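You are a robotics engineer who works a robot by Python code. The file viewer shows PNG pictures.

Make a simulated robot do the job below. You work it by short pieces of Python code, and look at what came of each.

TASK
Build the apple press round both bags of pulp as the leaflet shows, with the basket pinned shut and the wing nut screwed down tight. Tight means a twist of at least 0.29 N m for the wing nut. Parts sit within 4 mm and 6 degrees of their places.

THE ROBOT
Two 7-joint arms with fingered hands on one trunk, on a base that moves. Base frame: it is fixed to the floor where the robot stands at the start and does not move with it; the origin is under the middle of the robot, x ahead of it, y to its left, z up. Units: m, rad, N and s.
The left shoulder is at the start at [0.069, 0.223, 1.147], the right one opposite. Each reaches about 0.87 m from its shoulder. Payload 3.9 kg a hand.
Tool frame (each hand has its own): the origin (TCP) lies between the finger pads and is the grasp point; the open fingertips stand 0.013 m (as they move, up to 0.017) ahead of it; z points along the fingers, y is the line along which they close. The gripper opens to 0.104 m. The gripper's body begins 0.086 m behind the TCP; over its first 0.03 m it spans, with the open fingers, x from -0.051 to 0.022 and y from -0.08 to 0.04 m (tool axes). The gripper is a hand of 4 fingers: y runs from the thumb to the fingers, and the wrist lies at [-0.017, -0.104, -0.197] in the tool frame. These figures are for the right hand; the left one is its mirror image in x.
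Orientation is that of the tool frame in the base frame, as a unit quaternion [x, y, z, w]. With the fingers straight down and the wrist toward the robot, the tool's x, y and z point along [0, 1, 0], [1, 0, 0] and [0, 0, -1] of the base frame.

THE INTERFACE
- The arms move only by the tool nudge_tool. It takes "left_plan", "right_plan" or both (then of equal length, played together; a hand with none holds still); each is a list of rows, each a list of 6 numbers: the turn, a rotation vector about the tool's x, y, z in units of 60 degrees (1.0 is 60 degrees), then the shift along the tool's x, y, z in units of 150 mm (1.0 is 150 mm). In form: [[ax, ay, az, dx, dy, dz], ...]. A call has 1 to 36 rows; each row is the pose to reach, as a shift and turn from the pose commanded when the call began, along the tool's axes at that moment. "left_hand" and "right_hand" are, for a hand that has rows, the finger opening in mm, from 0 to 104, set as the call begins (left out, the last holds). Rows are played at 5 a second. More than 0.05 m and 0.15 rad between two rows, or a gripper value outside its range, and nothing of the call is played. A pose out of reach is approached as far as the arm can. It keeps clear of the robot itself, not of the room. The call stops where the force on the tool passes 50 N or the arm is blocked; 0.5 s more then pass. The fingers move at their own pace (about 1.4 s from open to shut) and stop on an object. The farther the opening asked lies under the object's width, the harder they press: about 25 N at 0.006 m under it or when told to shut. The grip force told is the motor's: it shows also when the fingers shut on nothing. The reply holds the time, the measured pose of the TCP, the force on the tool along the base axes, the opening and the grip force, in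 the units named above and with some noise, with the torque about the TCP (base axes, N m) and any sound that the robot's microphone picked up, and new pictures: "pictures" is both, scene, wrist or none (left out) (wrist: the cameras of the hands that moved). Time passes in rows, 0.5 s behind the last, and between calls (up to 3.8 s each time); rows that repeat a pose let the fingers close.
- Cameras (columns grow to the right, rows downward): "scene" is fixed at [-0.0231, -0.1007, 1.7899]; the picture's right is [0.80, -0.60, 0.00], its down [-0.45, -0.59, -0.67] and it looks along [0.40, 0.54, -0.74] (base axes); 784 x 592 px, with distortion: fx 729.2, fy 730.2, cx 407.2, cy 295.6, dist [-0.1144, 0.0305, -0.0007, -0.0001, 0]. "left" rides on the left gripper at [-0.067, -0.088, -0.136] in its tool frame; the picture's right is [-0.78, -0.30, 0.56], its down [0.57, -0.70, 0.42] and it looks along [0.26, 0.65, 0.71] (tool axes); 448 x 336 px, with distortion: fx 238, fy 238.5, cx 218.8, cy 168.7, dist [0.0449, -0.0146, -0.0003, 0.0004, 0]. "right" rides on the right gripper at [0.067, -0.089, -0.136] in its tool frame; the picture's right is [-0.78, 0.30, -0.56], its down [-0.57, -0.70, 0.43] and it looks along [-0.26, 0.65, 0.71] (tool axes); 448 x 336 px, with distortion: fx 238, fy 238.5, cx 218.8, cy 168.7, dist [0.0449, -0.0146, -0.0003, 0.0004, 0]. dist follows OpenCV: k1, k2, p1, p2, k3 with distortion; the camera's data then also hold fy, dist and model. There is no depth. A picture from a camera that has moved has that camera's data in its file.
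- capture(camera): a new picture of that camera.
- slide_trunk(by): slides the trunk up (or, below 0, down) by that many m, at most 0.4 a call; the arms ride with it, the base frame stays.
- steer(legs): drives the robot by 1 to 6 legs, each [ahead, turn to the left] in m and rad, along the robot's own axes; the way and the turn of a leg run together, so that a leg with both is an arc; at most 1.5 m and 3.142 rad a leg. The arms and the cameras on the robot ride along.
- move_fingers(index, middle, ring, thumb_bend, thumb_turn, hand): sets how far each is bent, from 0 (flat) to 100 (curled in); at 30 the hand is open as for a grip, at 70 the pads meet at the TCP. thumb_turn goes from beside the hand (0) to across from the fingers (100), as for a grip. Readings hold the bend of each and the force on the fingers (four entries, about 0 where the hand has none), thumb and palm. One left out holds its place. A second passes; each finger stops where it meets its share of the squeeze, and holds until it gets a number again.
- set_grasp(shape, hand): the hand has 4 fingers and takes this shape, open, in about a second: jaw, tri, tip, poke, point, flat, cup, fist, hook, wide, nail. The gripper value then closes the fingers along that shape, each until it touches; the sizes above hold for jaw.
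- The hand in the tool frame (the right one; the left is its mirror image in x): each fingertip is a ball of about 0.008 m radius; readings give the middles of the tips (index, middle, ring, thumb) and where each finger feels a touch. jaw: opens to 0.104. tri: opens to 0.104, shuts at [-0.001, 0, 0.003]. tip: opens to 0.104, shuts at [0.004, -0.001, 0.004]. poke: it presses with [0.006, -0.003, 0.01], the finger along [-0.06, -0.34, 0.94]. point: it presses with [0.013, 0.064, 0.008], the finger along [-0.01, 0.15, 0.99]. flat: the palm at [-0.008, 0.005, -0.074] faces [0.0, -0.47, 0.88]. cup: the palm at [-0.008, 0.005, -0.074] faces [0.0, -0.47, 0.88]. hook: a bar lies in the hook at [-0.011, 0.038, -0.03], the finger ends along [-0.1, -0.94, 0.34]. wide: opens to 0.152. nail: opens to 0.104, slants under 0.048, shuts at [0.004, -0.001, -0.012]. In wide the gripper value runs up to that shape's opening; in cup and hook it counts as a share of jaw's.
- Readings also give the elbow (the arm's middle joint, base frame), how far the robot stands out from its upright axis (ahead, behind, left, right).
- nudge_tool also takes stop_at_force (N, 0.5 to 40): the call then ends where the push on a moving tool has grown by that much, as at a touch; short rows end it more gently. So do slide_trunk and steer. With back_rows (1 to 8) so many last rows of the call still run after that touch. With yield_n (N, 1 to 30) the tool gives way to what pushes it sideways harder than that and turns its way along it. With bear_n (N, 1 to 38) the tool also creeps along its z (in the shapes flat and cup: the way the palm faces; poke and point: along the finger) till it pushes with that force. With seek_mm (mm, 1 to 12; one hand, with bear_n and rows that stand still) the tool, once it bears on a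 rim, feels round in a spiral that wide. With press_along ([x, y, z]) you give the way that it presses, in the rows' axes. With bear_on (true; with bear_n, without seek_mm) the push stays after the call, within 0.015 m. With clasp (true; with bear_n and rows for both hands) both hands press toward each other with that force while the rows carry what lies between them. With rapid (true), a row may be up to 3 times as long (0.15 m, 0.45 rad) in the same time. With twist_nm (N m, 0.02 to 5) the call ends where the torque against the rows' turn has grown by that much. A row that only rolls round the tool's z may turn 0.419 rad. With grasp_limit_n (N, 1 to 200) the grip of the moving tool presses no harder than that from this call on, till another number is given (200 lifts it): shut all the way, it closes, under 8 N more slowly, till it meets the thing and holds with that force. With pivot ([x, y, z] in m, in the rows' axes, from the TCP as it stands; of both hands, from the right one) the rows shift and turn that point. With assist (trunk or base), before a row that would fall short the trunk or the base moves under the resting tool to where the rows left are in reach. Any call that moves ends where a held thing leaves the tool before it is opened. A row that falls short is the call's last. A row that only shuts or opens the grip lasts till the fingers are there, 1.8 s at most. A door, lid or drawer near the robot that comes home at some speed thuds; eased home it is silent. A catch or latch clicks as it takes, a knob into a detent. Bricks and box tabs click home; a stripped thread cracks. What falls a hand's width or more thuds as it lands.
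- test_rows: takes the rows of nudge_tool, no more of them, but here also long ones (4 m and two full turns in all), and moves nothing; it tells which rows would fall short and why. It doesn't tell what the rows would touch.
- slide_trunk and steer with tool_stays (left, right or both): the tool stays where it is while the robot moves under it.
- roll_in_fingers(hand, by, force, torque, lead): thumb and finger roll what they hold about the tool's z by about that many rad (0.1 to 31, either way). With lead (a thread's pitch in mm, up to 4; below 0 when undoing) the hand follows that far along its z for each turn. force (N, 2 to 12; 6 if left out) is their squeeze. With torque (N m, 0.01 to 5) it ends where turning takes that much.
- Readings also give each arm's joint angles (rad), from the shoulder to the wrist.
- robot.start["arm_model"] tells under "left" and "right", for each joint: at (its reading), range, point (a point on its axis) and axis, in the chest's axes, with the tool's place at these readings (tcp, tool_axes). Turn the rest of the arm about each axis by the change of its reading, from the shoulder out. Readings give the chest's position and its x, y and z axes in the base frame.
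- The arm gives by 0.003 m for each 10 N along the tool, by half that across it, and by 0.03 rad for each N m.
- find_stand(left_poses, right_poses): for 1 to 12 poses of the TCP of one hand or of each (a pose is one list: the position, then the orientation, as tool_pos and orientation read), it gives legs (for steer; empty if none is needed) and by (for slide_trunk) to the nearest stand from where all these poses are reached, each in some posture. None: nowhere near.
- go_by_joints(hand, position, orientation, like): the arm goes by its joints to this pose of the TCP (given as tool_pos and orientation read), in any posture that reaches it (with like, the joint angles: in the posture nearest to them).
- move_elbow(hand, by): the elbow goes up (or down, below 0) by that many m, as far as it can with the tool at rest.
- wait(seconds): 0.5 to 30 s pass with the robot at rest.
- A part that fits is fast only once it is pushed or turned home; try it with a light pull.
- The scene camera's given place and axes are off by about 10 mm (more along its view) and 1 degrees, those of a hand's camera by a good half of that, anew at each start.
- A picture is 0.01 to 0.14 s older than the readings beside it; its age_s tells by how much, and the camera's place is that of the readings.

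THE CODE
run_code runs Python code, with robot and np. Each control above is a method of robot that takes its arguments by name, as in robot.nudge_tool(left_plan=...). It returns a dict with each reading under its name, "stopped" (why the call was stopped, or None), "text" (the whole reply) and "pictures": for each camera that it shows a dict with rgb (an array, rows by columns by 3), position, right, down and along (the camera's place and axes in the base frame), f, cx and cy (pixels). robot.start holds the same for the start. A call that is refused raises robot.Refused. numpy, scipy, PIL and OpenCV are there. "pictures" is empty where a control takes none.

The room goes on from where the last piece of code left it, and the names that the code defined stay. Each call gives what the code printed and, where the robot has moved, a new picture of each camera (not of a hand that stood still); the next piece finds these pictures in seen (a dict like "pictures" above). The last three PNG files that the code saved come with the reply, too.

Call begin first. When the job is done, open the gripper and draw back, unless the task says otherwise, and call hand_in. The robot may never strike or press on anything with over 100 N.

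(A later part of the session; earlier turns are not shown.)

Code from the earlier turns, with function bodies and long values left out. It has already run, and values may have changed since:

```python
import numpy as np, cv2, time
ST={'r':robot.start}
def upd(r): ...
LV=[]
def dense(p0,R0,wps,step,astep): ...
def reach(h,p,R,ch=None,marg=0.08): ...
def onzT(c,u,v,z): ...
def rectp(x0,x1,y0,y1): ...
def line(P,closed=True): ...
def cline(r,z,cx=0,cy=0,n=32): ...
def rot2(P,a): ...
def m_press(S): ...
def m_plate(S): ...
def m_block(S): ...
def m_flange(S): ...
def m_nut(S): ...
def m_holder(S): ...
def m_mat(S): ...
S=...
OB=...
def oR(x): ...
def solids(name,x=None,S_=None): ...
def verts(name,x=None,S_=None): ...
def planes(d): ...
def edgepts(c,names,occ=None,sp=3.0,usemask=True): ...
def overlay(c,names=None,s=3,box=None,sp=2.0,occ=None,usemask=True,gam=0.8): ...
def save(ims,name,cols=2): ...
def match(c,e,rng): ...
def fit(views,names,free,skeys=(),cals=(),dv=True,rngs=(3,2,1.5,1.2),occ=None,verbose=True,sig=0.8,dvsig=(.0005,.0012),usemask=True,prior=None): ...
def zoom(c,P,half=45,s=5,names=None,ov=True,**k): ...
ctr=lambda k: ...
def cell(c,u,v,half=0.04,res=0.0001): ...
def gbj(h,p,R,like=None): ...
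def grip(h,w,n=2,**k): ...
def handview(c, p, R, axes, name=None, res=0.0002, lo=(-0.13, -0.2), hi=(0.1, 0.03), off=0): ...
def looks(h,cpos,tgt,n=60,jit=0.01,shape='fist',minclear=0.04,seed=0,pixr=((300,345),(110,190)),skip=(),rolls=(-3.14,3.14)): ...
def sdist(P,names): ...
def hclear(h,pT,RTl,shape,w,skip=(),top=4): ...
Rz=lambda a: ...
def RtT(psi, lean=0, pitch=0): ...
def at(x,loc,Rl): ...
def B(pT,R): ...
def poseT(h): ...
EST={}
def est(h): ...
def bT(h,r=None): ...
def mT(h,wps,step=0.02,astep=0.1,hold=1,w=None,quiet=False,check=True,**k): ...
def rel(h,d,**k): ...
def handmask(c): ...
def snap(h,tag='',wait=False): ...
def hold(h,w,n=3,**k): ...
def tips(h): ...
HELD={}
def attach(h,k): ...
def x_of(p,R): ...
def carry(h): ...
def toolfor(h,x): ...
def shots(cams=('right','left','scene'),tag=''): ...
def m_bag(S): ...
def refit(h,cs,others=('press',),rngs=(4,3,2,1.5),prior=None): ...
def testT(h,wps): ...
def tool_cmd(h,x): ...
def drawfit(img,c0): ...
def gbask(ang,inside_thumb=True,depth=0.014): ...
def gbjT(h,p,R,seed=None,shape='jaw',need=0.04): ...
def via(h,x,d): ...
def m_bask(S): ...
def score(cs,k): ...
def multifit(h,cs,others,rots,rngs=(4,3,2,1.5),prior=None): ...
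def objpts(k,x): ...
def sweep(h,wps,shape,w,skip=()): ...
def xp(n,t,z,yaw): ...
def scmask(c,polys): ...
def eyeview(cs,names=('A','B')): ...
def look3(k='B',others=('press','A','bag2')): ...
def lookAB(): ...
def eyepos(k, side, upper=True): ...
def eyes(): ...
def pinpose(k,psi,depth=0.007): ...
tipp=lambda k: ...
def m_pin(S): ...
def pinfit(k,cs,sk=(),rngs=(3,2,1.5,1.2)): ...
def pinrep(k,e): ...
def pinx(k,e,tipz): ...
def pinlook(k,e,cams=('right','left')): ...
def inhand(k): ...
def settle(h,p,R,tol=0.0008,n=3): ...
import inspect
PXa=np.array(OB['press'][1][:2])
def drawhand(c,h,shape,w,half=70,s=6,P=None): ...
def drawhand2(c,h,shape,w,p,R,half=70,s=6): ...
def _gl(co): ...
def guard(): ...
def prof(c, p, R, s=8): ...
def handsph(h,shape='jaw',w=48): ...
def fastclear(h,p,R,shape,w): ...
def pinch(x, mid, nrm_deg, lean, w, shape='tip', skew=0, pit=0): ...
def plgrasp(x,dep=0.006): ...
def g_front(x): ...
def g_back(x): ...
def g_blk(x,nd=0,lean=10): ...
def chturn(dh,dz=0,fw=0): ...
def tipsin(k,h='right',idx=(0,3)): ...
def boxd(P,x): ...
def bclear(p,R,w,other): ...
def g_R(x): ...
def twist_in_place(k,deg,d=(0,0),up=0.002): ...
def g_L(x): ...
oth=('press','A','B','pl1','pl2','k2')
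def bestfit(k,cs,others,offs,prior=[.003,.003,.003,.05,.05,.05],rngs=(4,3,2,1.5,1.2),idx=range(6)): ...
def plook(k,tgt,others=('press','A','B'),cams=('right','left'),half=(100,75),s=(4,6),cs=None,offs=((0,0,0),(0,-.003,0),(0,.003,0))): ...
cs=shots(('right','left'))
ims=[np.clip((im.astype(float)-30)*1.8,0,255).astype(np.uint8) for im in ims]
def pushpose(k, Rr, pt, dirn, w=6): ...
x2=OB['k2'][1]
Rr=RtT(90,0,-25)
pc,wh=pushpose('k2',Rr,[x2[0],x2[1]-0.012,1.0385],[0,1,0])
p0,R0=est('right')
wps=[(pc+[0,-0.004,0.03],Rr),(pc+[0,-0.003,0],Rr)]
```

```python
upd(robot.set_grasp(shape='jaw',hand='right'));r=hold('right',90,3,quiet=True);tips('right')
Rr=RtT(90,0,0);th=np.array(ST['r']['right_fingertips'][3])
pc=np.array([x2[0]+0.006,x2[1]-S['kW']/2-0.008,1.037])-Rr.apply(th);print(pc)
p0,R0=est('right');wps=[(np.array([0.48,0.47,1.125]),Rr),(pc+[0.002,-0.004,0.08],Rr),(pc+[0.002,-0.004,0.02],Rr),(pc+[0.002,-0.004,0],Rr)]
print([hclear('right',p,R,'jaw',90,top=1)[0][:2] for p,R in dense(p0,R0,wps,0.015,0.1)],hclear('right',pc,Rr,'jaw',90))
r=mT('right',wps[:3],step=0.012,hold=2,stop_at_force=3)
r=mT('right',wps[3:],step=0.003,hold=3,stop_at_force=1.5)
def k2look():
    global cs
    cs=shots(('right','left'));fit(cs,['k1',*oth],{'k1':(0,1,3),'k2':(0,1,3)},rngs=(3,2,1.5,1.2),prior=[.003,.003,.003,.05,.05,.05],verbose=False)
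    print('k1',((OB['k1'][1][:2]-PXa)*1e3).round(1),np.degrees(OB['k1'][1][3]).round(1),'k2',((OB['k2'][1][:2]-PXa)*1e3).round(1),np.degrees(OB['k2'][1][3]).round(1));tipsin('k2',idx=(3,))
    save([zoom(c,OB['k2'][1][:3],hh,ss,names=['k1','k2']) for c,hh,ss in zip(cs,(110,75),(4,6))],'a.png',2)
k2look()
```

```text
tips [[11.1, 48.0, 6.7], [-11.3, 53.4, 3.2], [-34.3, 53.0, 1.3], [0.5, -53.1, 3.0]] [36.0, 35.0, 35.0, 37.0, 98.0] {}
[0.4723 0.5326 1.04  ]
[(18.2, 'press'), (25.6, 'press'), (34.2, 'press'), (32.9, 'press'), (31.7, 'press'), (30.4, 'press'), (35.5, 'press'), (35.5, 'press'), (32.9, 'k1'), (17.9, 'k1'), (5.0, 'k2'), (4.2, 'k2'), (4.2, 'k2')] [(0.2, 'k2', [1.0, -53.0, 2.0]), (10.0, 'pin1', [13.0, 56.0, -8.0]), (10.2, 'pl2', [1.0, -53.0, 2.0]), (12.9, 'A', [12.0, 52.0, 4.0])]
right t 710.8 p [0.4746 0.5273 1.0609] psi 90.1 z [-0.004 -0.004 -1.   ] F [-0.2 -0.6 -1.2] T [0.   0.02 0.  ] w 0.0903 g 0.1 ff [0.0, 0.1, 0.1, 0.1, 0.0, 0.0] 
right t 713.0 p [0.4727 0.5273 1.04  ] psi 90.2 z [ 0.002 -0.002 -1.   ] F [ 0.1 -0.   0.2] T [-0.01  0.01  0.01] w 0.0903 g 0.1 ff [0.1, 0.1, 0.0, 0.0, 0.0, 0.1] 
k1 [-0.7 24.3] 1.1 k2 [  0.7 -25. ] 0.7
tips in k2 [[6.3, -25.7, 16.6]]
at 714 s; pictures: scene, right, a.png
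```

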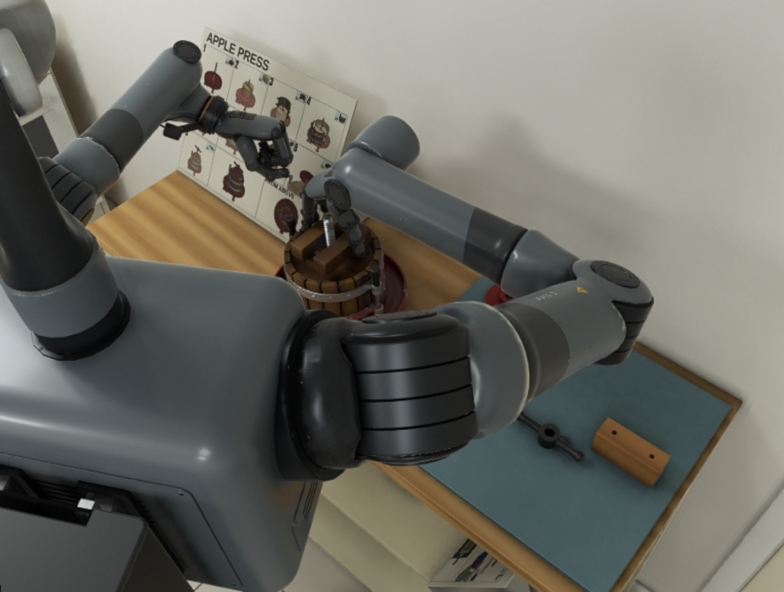

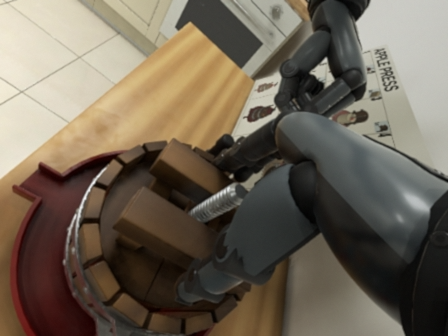

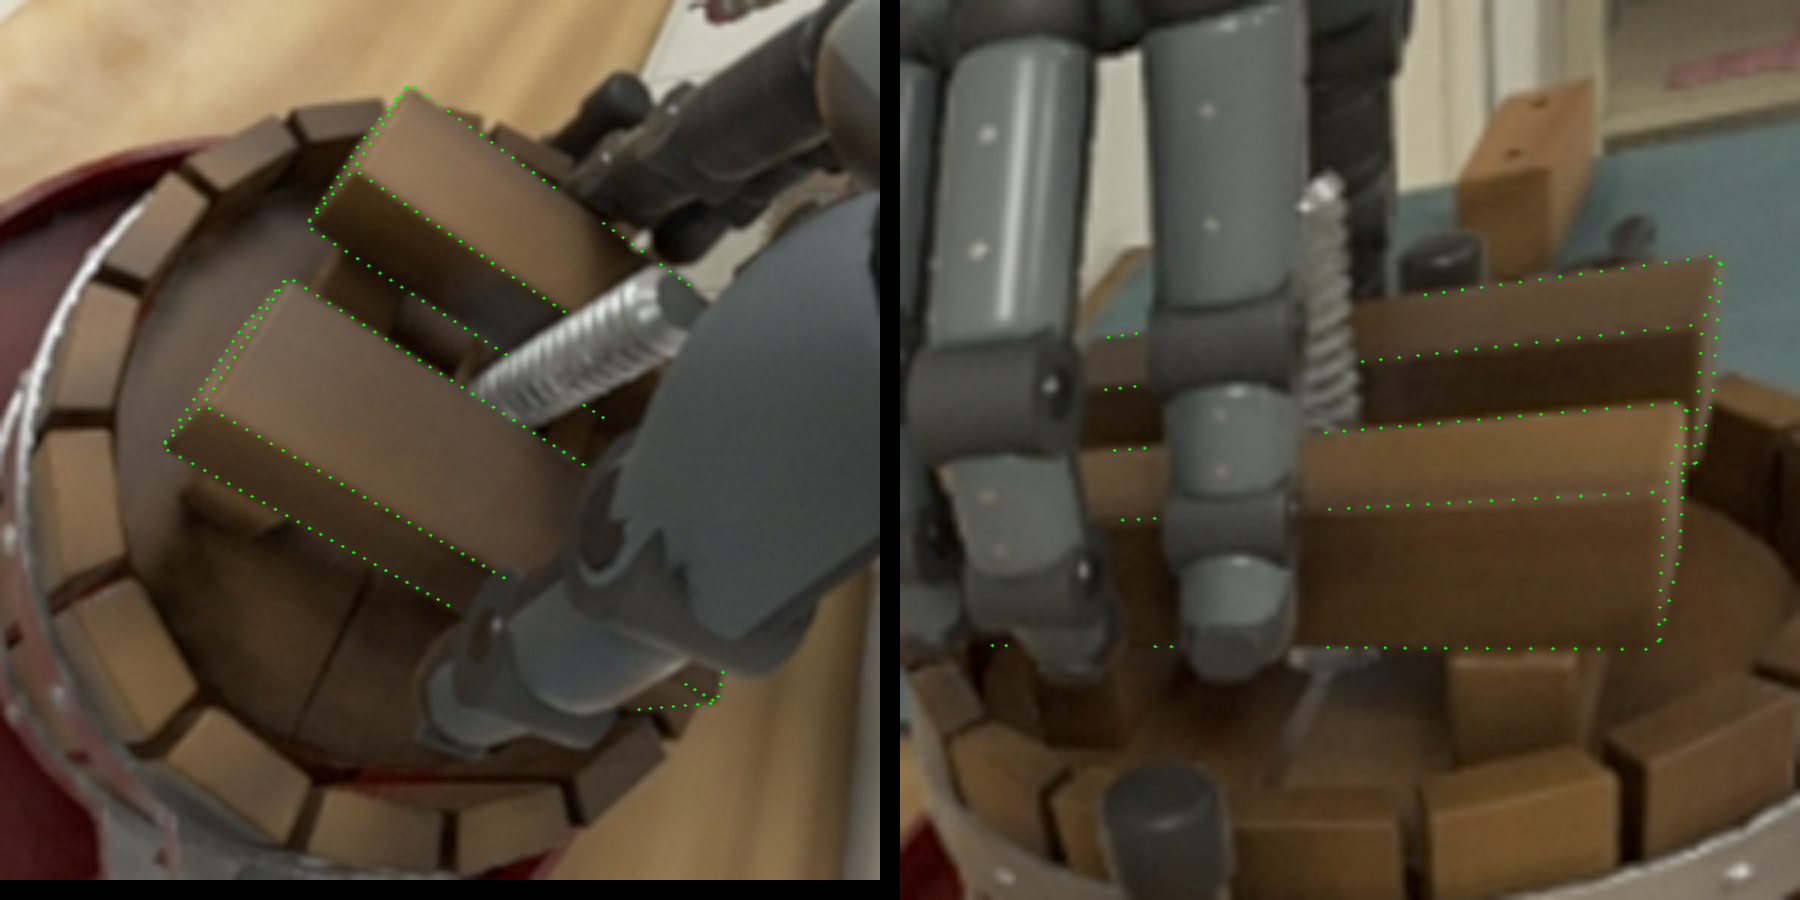

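```python
def step(d):
    r=upd(robot.nudge_tool(right_plan=[[0,0,0,*(poseT('right')[1].inv().apply(np.array(d)*f)/0.15)] for f in (0.25,0.5,0.75,1,1)]));EST.pop('right',None);bT('right',r);return r
step([-0.001,0.004,0]);k2look()
for i in range(6):
    if OB['k2'][1][1]-PXa[1]>-0.0239: break
    step([-0.0005,0.0009,0]);k2look()
```

```text
right t 714.6 p [0.4737 0.531  1.0406] psi 90.2 z [ 0.002 -0.002 -1.   ] F [0.8 0.1 0. ] T [ 0.05 -0.   -0.02] w 0.0903 g 0.1 ff [0.0, 0.0, 0.0, 0.1, 0.0, 0.0] 
k1 [-0.7 24.3] 1.1 k2 [  0.7 -25.1] 0.6
tips in k2 [[7.4, -22.0, 17.0]]
right t 716.4 p [0.4733 0.5326 1.0413] psi 90.2 z [ 0.002 -0.002 -1.   ] F [-0.7 -0.9 -0.5] T [ 0.01 -0.02 -0.01] w 0.0902 g 0.1 ff [0.0, 0.1, 0.1, 0.0, 0.1, 0.0] 
k1 [-0.7 24.3] 1.0 k2 [  0.6 -24. ] 1.0
tips in k2 [[7.4, -22.9, 17.9]]
right t 718.0 p [0.4718 0.5346 1.0396] psi 90.2 z [ 0.002 -0.002 -1.   ] F [ 0.3 -0.8 -0.7] T [-0.02  0.   -0.01] w 0.0902 g 0.1 ff [0.0, 0.1, 0.1, 0.1, 0.2, 0.0] 
k1 [-0.7 24.3] 1.0 k2 [  0.4 -22.8] 1.2
tips in k2 [[5.9, -22.2, 16.2]]
at 719 s; pictures: scene, right, a.png
```

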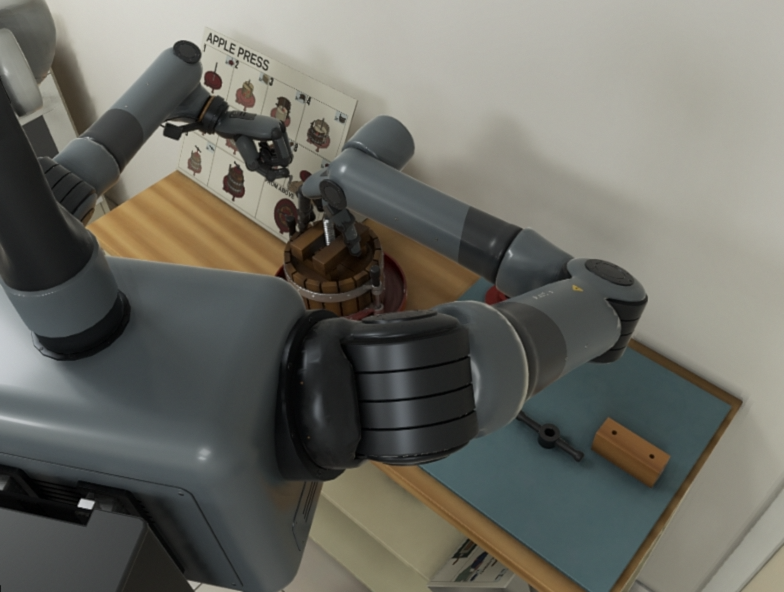

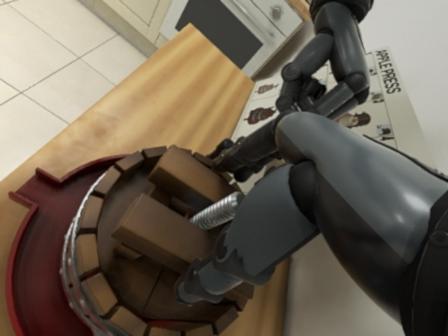

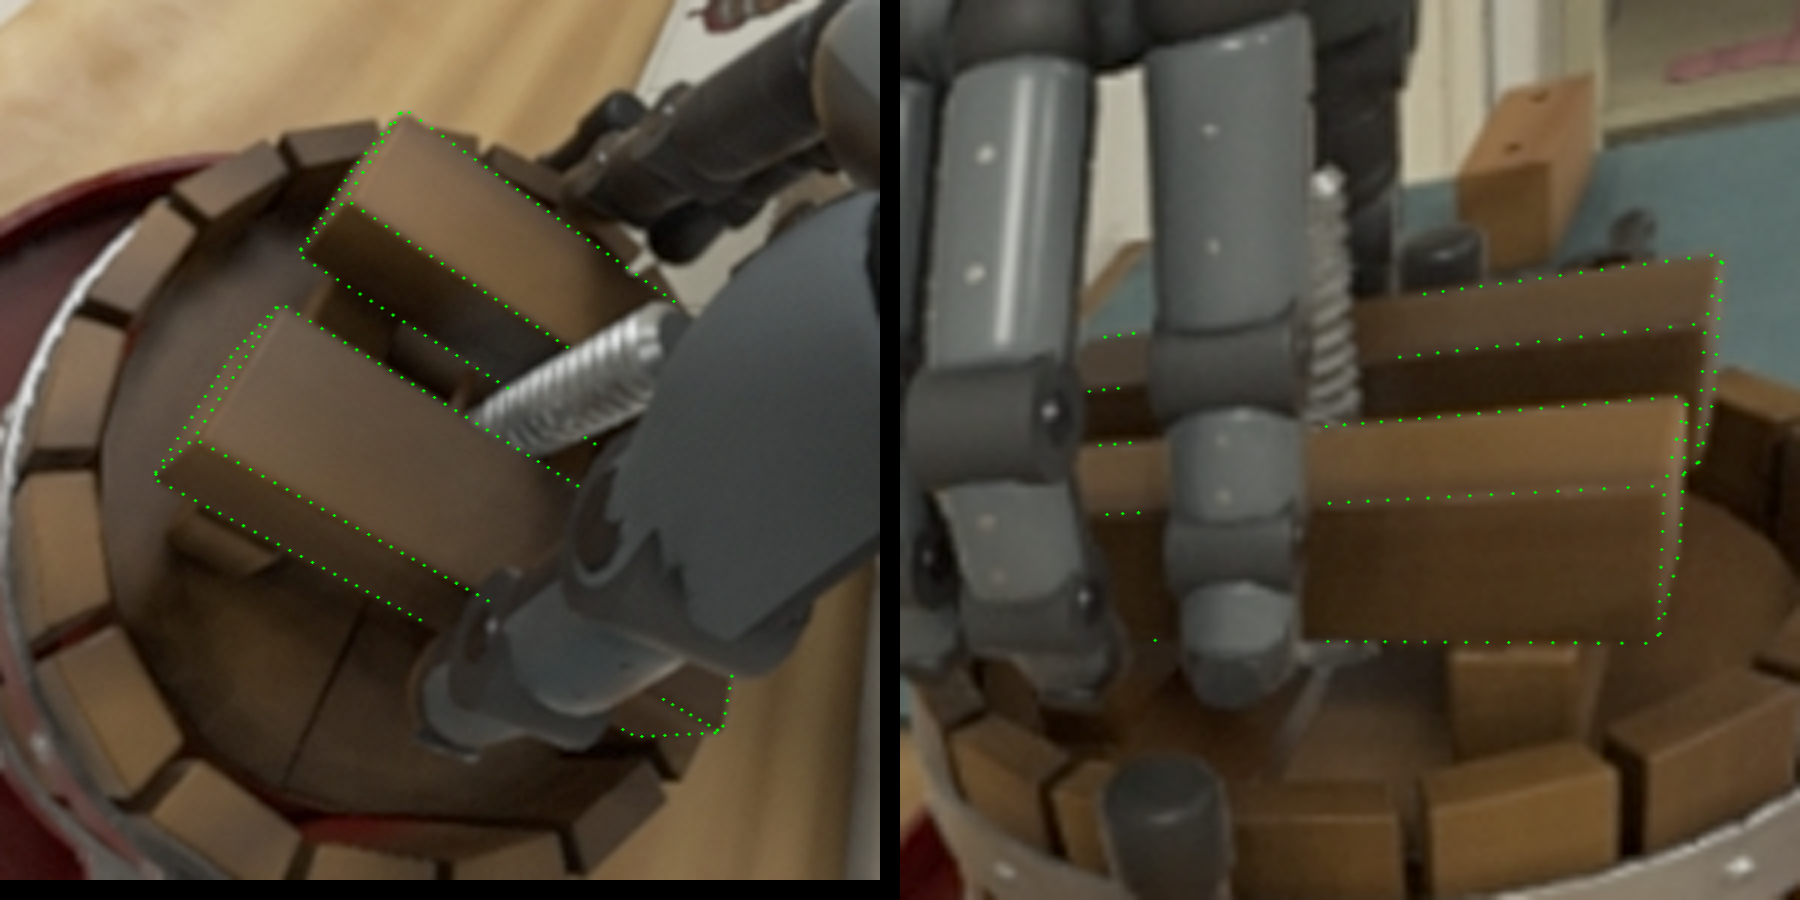

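```python
p0,R0=poseT('right');EST.clear()
r=mT('right',[(p0+[0,-0.005,0],R0),(p0+[0,-0.005,0.025],R0),(p0+[0.003,-0.005,0.08],R0)],step=0.005,hold=1,stop_at_force=3)
cs=shots(('right','left'));fit(cs,['k1',*oth],{'k1':(0,1,3),'k2':(0,1,3)},rngs=(3,2,1.5,1.2),prior=[.003,.003,.003,.05,.05,.05])
xfl=OB['fl'][1]
for ps in range(-20,101,20):
    p=xfl[:3]+[0,0,0.0185];R=RtT(ps)
    print(ps,[c_[:2] for c_ in hclear('right',p,R,'tri',46,skip=('fl',),top=3)],reach('right',*B(p,R)),reach('right',*B(np.array([*PXa,1.11]),R)) is not None)
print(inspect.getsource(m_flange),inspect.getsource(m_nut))
```

```text
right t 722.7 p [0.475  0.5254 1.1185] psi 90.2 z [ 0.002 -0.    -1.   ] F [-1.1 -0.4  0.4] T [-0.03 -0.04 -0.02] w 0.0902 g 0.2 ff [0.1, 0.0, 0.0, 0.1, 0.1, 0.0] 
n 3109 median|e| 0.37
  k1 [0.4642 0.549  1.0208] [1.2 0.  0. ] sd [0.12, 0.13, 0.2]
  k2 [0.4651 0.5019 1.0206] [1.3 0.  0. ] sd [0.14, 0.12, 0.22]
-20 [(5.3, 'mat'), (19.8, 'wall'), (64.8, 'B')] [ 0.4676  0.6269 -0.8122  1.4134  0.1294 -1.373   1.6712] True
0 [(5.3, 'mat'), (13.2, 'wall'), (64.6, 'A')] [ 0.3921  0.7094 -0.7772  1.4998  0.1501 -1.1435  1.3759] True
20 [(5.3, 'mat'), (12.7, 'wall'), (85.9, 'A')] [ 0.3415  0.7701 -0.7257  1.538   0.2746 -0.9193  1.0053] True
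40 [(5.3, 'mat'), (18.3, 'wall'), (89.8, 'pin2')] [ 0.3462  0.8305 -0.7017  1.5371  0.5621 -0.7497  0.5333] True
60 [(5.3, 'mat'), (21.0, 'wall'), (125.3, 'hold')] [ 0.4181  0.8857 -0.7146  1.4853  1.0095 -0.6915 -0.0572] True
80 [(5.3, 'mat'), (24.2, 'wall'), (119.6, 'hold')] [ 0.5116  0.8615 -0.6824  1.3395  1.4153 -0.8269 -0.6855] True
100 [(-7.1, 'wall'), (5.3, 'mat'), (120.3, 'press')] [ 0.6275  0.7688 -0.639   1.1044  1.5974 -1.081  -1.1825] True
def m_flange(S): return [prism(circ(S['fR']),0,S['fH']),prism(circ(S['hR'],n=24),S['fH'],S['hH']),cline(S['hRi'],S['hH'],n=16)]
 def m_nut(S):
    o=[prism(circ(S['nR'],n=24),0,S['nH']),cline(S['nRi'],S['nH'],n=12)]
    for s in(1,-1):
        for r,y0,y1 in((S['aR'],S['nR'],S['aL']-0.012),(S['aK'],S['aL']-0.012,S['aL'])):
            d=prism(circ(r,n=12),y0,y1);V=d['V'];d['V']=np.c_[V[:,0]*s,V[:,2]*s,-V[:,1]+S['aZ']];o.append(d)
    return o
at 723 s; pictures: scene, right
```

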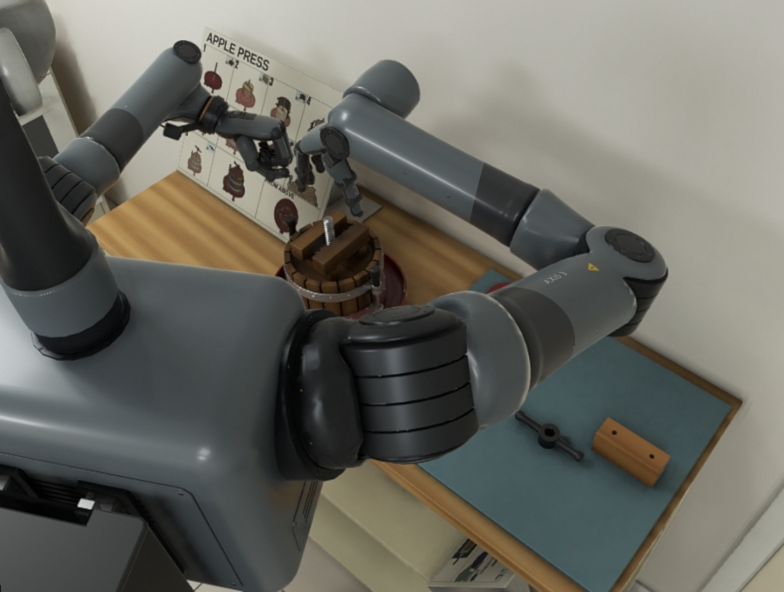

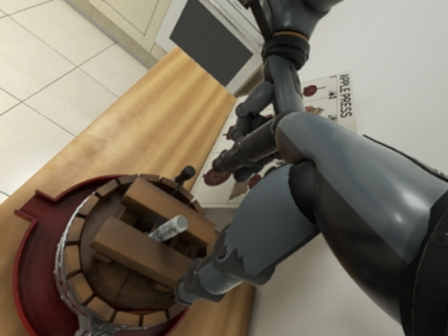

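```python
p0,R0=est('right');Rg=RtT(50)
w1=[(np.array([0.50,0.44,1.12]),RtT(70)),(np.array([0.60,0.30,1.04]),Rg),(np.array([0.635,0.275,0.93]),Rg)]
print(min(hclear('right',p,R,'jaw',90)[0] for p,R in dense(p0,R0,w1,0.01,0.06)))
r=mT('right',w1[:2],step=0.025,hold=1)
upd(robot.set_grasp(shape='tri',hand='right'))
r=mT('right',w1[2:],step=0.02,hold=3,w=48)
cA=shots(('right',))
r=mT('right',[(xfl[:3]+[0,0,0.05],Rg)],step=0.01,hold=3);tips('right')
cB=shots(('right',))
fit(cA+cB,['fl','mat'],{'fl':(0,1)},skeys=('fR','fH','hR','hH','hRi'),rngs=(3,2,1.5,1.2))
save([zoom(c,xfl[:3],55,8,names=['fl'],ov=o) for o in(False,True) for c in cA+cB],'a.png',2)
```

```text
(27.4, 'wall', [-35.0, 59.0, -15.0])
right t 726.2 p [0.6    0.2991 1.0394] psi 50.0 z [ 0.  0. -1.] F [ 0.9  0.4 -0.9] T [-0.01 -0.03  0.01] w 0.0902 g 0.2 ff [0.1, 0.0, 0.1, 0.0, 0.0, 0.0] 
right t 729.7 p [0.632  0.2734 0.9301] psi 50.0 z [ 0.  0. -1.] F [-0.9  0.7 -0.5] T [-0.02  0.   -0.02] w 0.0478 g 0.1 ff [0.0, 0.1, 0.0, 0.1, 0.1, 0.1] 
right t 732.1 p [0.6614 0.3194 0.922 ] psi 50.0 z [ 0.  0. -1.] F [ 0.7  0.1 -0.1] T [ 0.05 -0.01  0.02] w 0.0479 g 0.0 ff [0.0, 0.0, 0.0, 0.1, 0.0, 0.0] 
tips [[9.8, 31.2, 4.2], [-10.7, 31.7, 4.4], [-30.2, -6.7, -54.7], [-0.9, -32.6, 3.1]] [52.0, 51.0, 95.0, 52.0, 100.0] {}
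n 304 median|e| 0.17
  fl [0.6624 0.3185 0.8705] [0. 0. 0.] sd [0.52, 0.44]
{'fR': 40.2, 'fH': 4.6, 'hR': 16.1, 'hH': 16.0, 'hRi': 7.5}
at 733 s; pictures: scene, right, a.png
```

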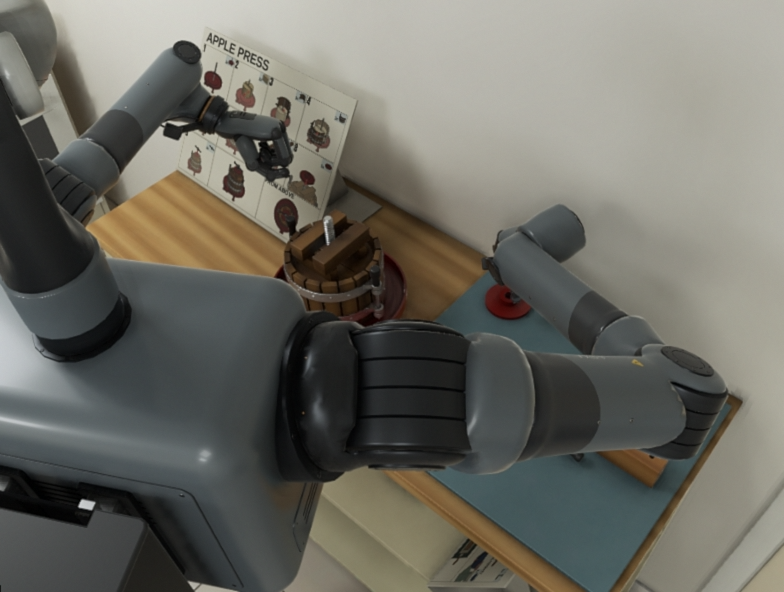

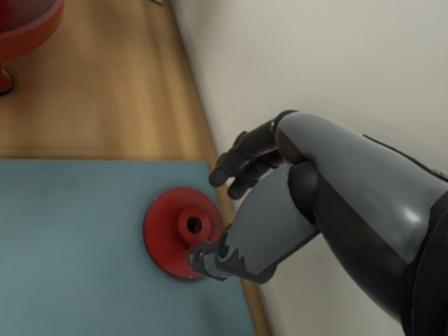

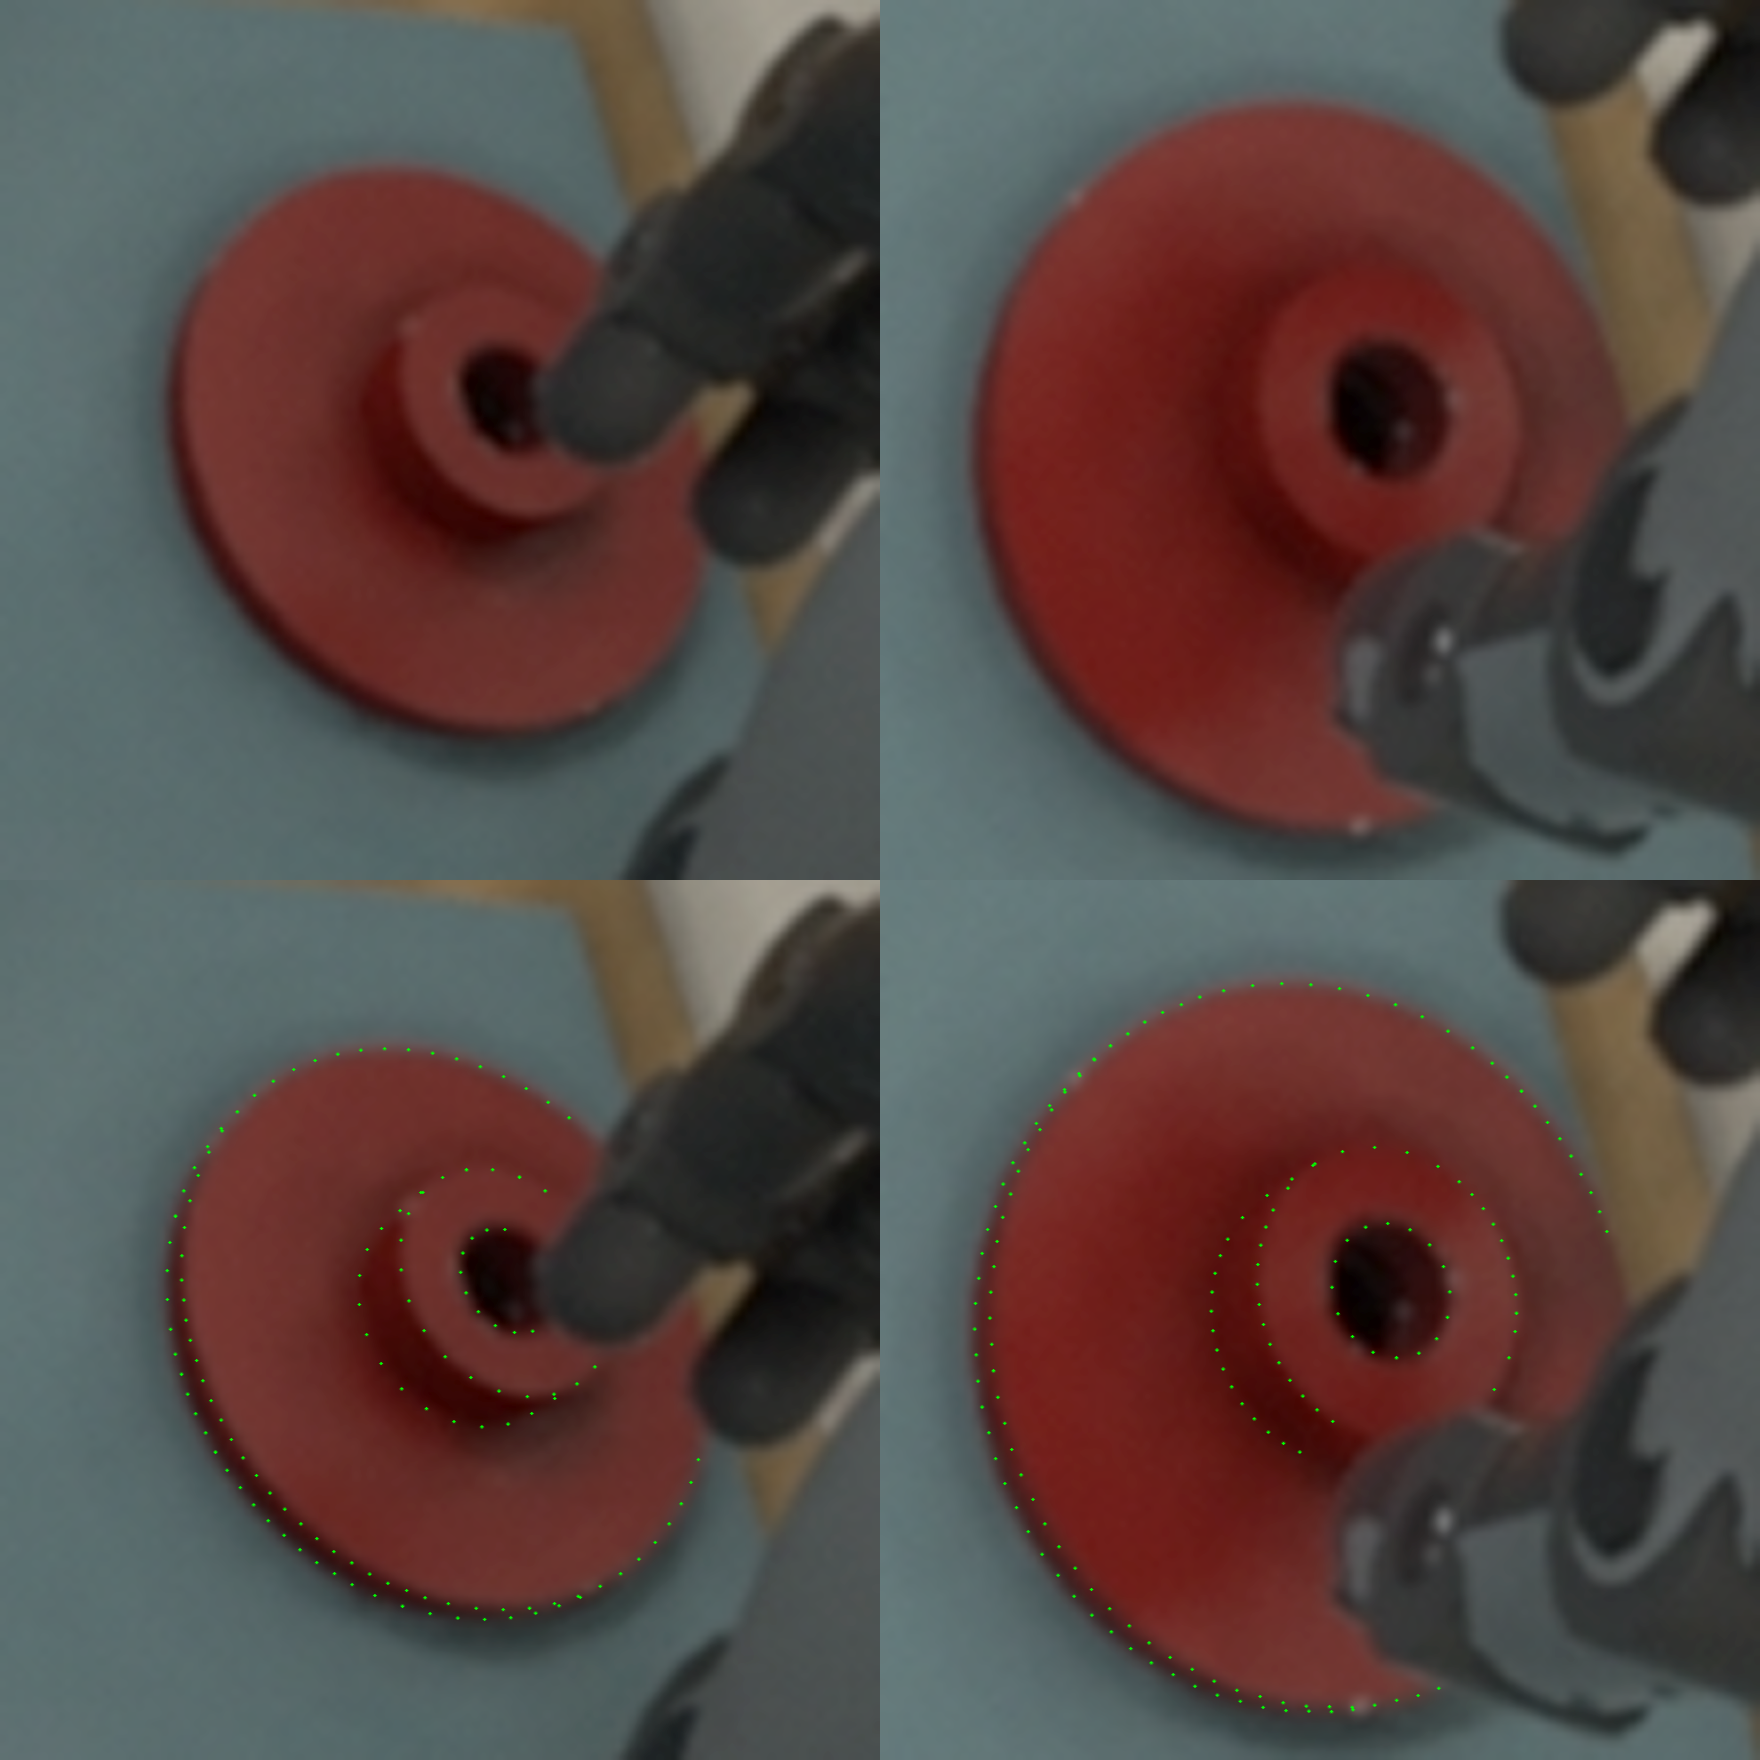

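```python
xfl=OB['fl'][1];Rg=RtT(50,0,-1.3);pg=xfl[:3]+[0,0,0.0046+0.013]-Rg.apply([-0.0005,0.0011,0])
r=mT('right',[(pg+[0,0,0.006],Rg)],step=0.004,hold=2,w=41,stop_at_force=2.5);assert not r['stopped']
settle('right',pg+[0,0,0.006],Rg);tipsin('fl',idx=(0,1,3))
r=rel('right',[0,0,-0.009],step=0.001,hold=1,stop_at_force=2);tips('right');tipsin('fl',idx=(0,1,3))
r=hold('right',0,7,grasp_limit_n=15);tips('right');tipsin('fl',idx=(0,1,3))
```

```text
right t 734.6 p [0.6618 0.3183 0.8935] psi 50.0 z [ 0.009  0.018 -1.   ] F [ 1.3 -0.3 -0.3] T [ 0.02 -0.01  0.  ] w 0.0417 g 0.1 ff [0.1, 0.0, 0.1, 0.0, 0.0, 0.1] 
right t 734.6 p [0.6618 0.3183 0.8935] psi 50.0 z [ 0.009  0.018 -1.   ] F [ 1.3 -0.3 -0.3] T [ 0.02 -0.01  0.  ] w 0.0417 g 0.1 ff [0.1, 0.0, 0.1, 0.0, 0.0, 0.1] 
tips in fl [[10.4, 26.6, 19.0], [26.1, 13.8, 18.9], [-18.7, -22.0, 19.6]]
right t 736.6 p [0.6627 0.3193 0.891 ] psi 50.0 z [ 0.008  0.016 -1.   ] F [-0.2 -0.4 -0.3] T [-0.03 -0.   -0.01] w 0.0418 g 0.0 ff [0.1, 0.0, 0.1, 0.0, 0.5, 0.0] STOP: stopped in row 7 (right hand): the force on the tool changed by as much as was asked; the commanded pose now lies on the row's line, as far along as the tool got
    ["stopped in row 7 (right hand): the force on the tool changed by as much as was asked; the commanded pose now lies on the row's line, as far along as the tool got"]
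tips [[8.9, 27.5, 4.6], [-11.4, 27.8, 4.6], [-29.9, -6.4, -52.7], [-0.1, -28.4, 2.8]] [55.0, 54.0, 95.0, 54.0, 100.0] {'right_touch': [None, None, None, [0.0041, -0.033, 0.0138]]}
tips in fl [[11.2, 27.6, 16.4], [26.9, 14.8, 16.3], [-17.9, -21.0, 17.2]]
right t 739.0 p [0.6623 0.3191 0.8909] psi 50.0 z [ 0.008  0.016 -1.   ] F [0.5 0.5 0.6] T [-0.02  0.01  0.02] w 0.0246 g 13.8 ff [6.4, 6.1, 0.1, 0.0, 11.8, 0.1] 
tips [[8.7, 21.1, 5.1], [-11.1, 19.2, 2.8], [-30.1, -6.5, -62.7], [0.1, -20.1, 2.8]] [60.0, 62.0, 100.0, 61.0, 100.0] {'right_touch': [[0.0062, 0.0158, 0.004], [-0.0079, 0.0141, 0.0028], None, [0.0004, -0.0147, 0.0033]]}
tips in fl [[6.9, 22.4, 15.7], [20.8, 8.2, 17.9], [-13.0, -14.7, 17.2]]
at 739 s; pictures: scene, right
```

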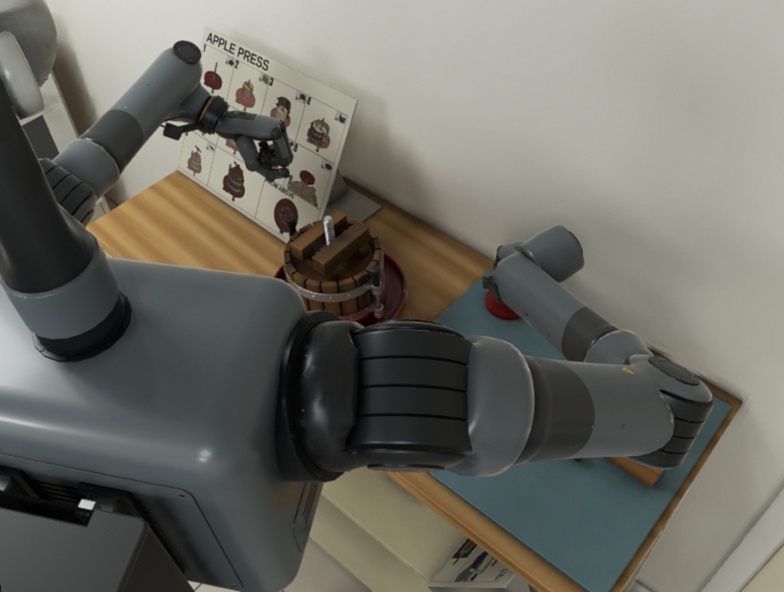

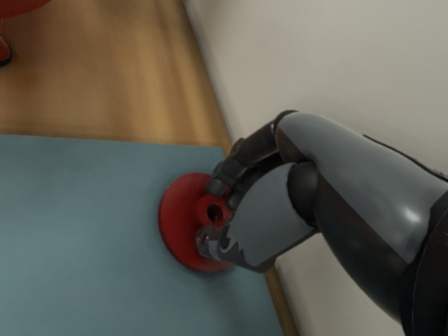

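```python
attach('right','fl')
r=rel('right',[0,0,0.012],step=0.002,hold=3);tips('right')
r=upd(robot.wait(seconds=2));print(r['right_mean force'],r['right_width']);tips('right')
carry('right');cs=shots(('right',));print(OB['fl'][1])
bestfit('fl',cs,('mat',),[(0,0,0),(0,0,-0.003),(0,0,0.002)],idx=(0,1,2,4,5));attach('right','fl')
save([zoom(cs[0],OB['fl'][1][:3],70,7,names=['fl'])],'a.png')
```

```text
right t 741.2 p [0.6622 0.3181 0.9001] psi 50.0 z [ 0.008  0.016 -1.   ] F [ 0.  -0.4 -2.5] T [-0.    0.03  0.02] w 0.0239 g 15.8 ff [7.4, 6.5, 0.0, 0.0, 13.3, 0.1] 
tips [[8.7, 20.4, 4.4], [-10.6, 19.1, 3.6], [-29.9, -3.7, -65.3], [0.1, -20.1, 2.8]] [60.0, 62.0, 100.0, 61.0, 100.0] {'right_touch': [[0.0061, 0.0162, 0.004], [-0.0078, 0.0146, 0.0032], None, [-0.0001, -0.0141, 0.0037]]}
[0.04, -0.06, -2.85] 0.0239
tips [[8.7, 20.4, 4.4], [-10.6, 19.1, 3.6], [-29.9, -3.7, -65.3], [0.1, -20.1, 2.8]] [60.0, 62.0, 100.0, 61.0, 100.0] {'right_touch': [[0.0058, 0.016, 0.0032], [-0.0085, 0.0147, 0.003], None, [-0.0008, -0.0141, 0.0031]]}
[0.6622 0.3176 0.8797 0.     0.     0.    ]
[0.6, 0.6, 0.59] fl [0.664  0.3182 0.8806] [ 0.  -1.  -1.4]
at 744 s; pictures: scene, right, a.png
```

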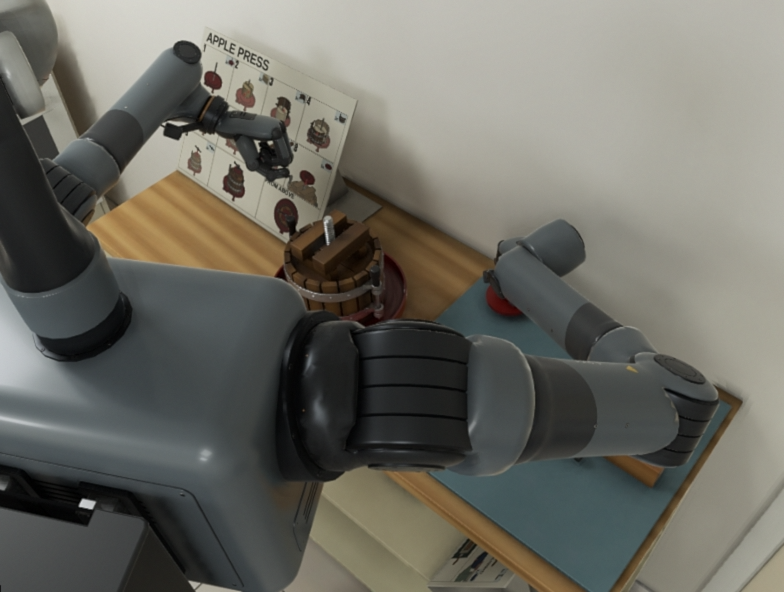

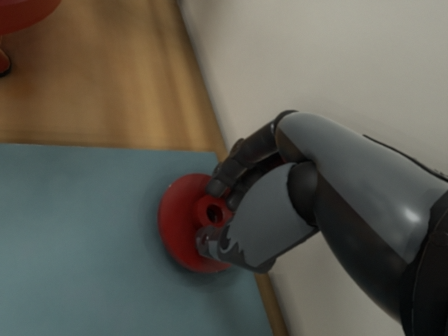

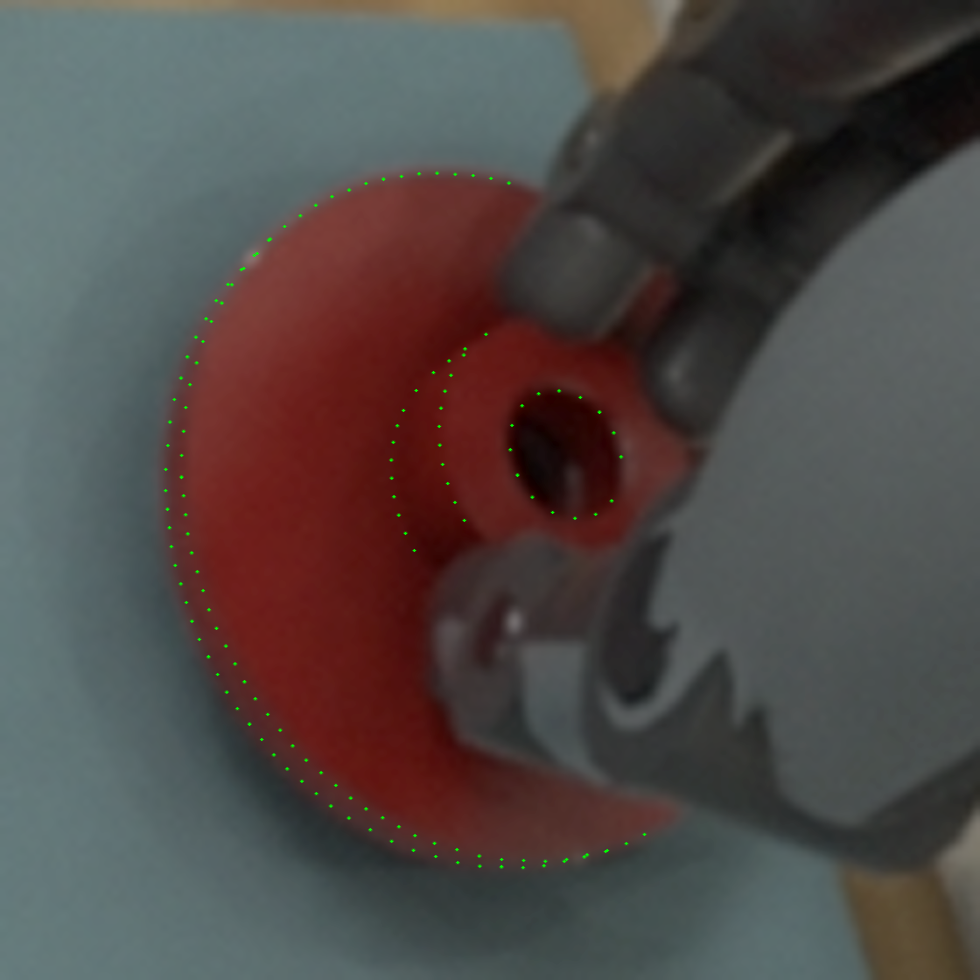

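```python
x1=OB['fl'][1].copy()
r=hold('right',0,4,grasp_limit_n=22);tips('right')
r=upd(robot.wait(seconds=5));print(r['right_mean force'],r['right_width'],r['right_grasp_force']);tips('right')
c0=cs[0];carry('right');cs=shots(('right',))
bestfit('fl',cs,('mat',),[(0,0,0),(0,0,-0.002)],idx=(0,1,2,4,5));attach('right','fl');print(HELD['right'][1],(OB['fl'][1]-x1).round(4))
save([zoom(c,OB['fl'][1][:3],70,6,names=['fl']) for c in (c0,cs[0])],'a.png')
```

```text
right t 744.6 p [0.6621 0.3182 0.9001] psi 50.0 z [ 0.008  0.016 -1.   ] F [ 0.4 -0.4 -3. ] T [-0.02  0.    0.01] w 0.0212 g 22.5 ff [10.4, 10.6, 0.0, 0.1, 19.6, 0.0] 
tips [[8.7, 20.4, 4.4], [-10.5, 17.7, 3.4], [-29.9, -3.7, -65.3], [0.1, -20.1, 2.8]] [61.0, 62.0, 100.0, 61.0, 100.0] {'right_touch': [[0.0057, 0.0161, 0.0037], [-0.0095, 0.0137, 0.0042], None, [-0.0012, -0.0136, 0.0025]]}
[-0.01, 0.1, -2.85] 0.022 21.5
tips [[8.7, 20.4, 4.4], [-11.2, 18.0, 3.5], [-29.9, -3.7, -65.3], [0.1, -20.1, 2.8]] [61.0, 63.0, 100.0, 61.0, 100.0] {'right_touch': [[0.0058, 0.0152, 0.005], [-0.0083, 0.0143, 0.0043], None, [0.0009, -0.0145, 0.0032]]}
[0.58, 0.58] fl [0.6639 0.3179 0.8808] [ 0.  -1.  -2.8]
[-0.0016  0.0005  0.0193] [-0.0001 -0.0003  0.0002  0.     -0.0005 -0.0242]
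at 750 s; pictures: scene, a.png
```

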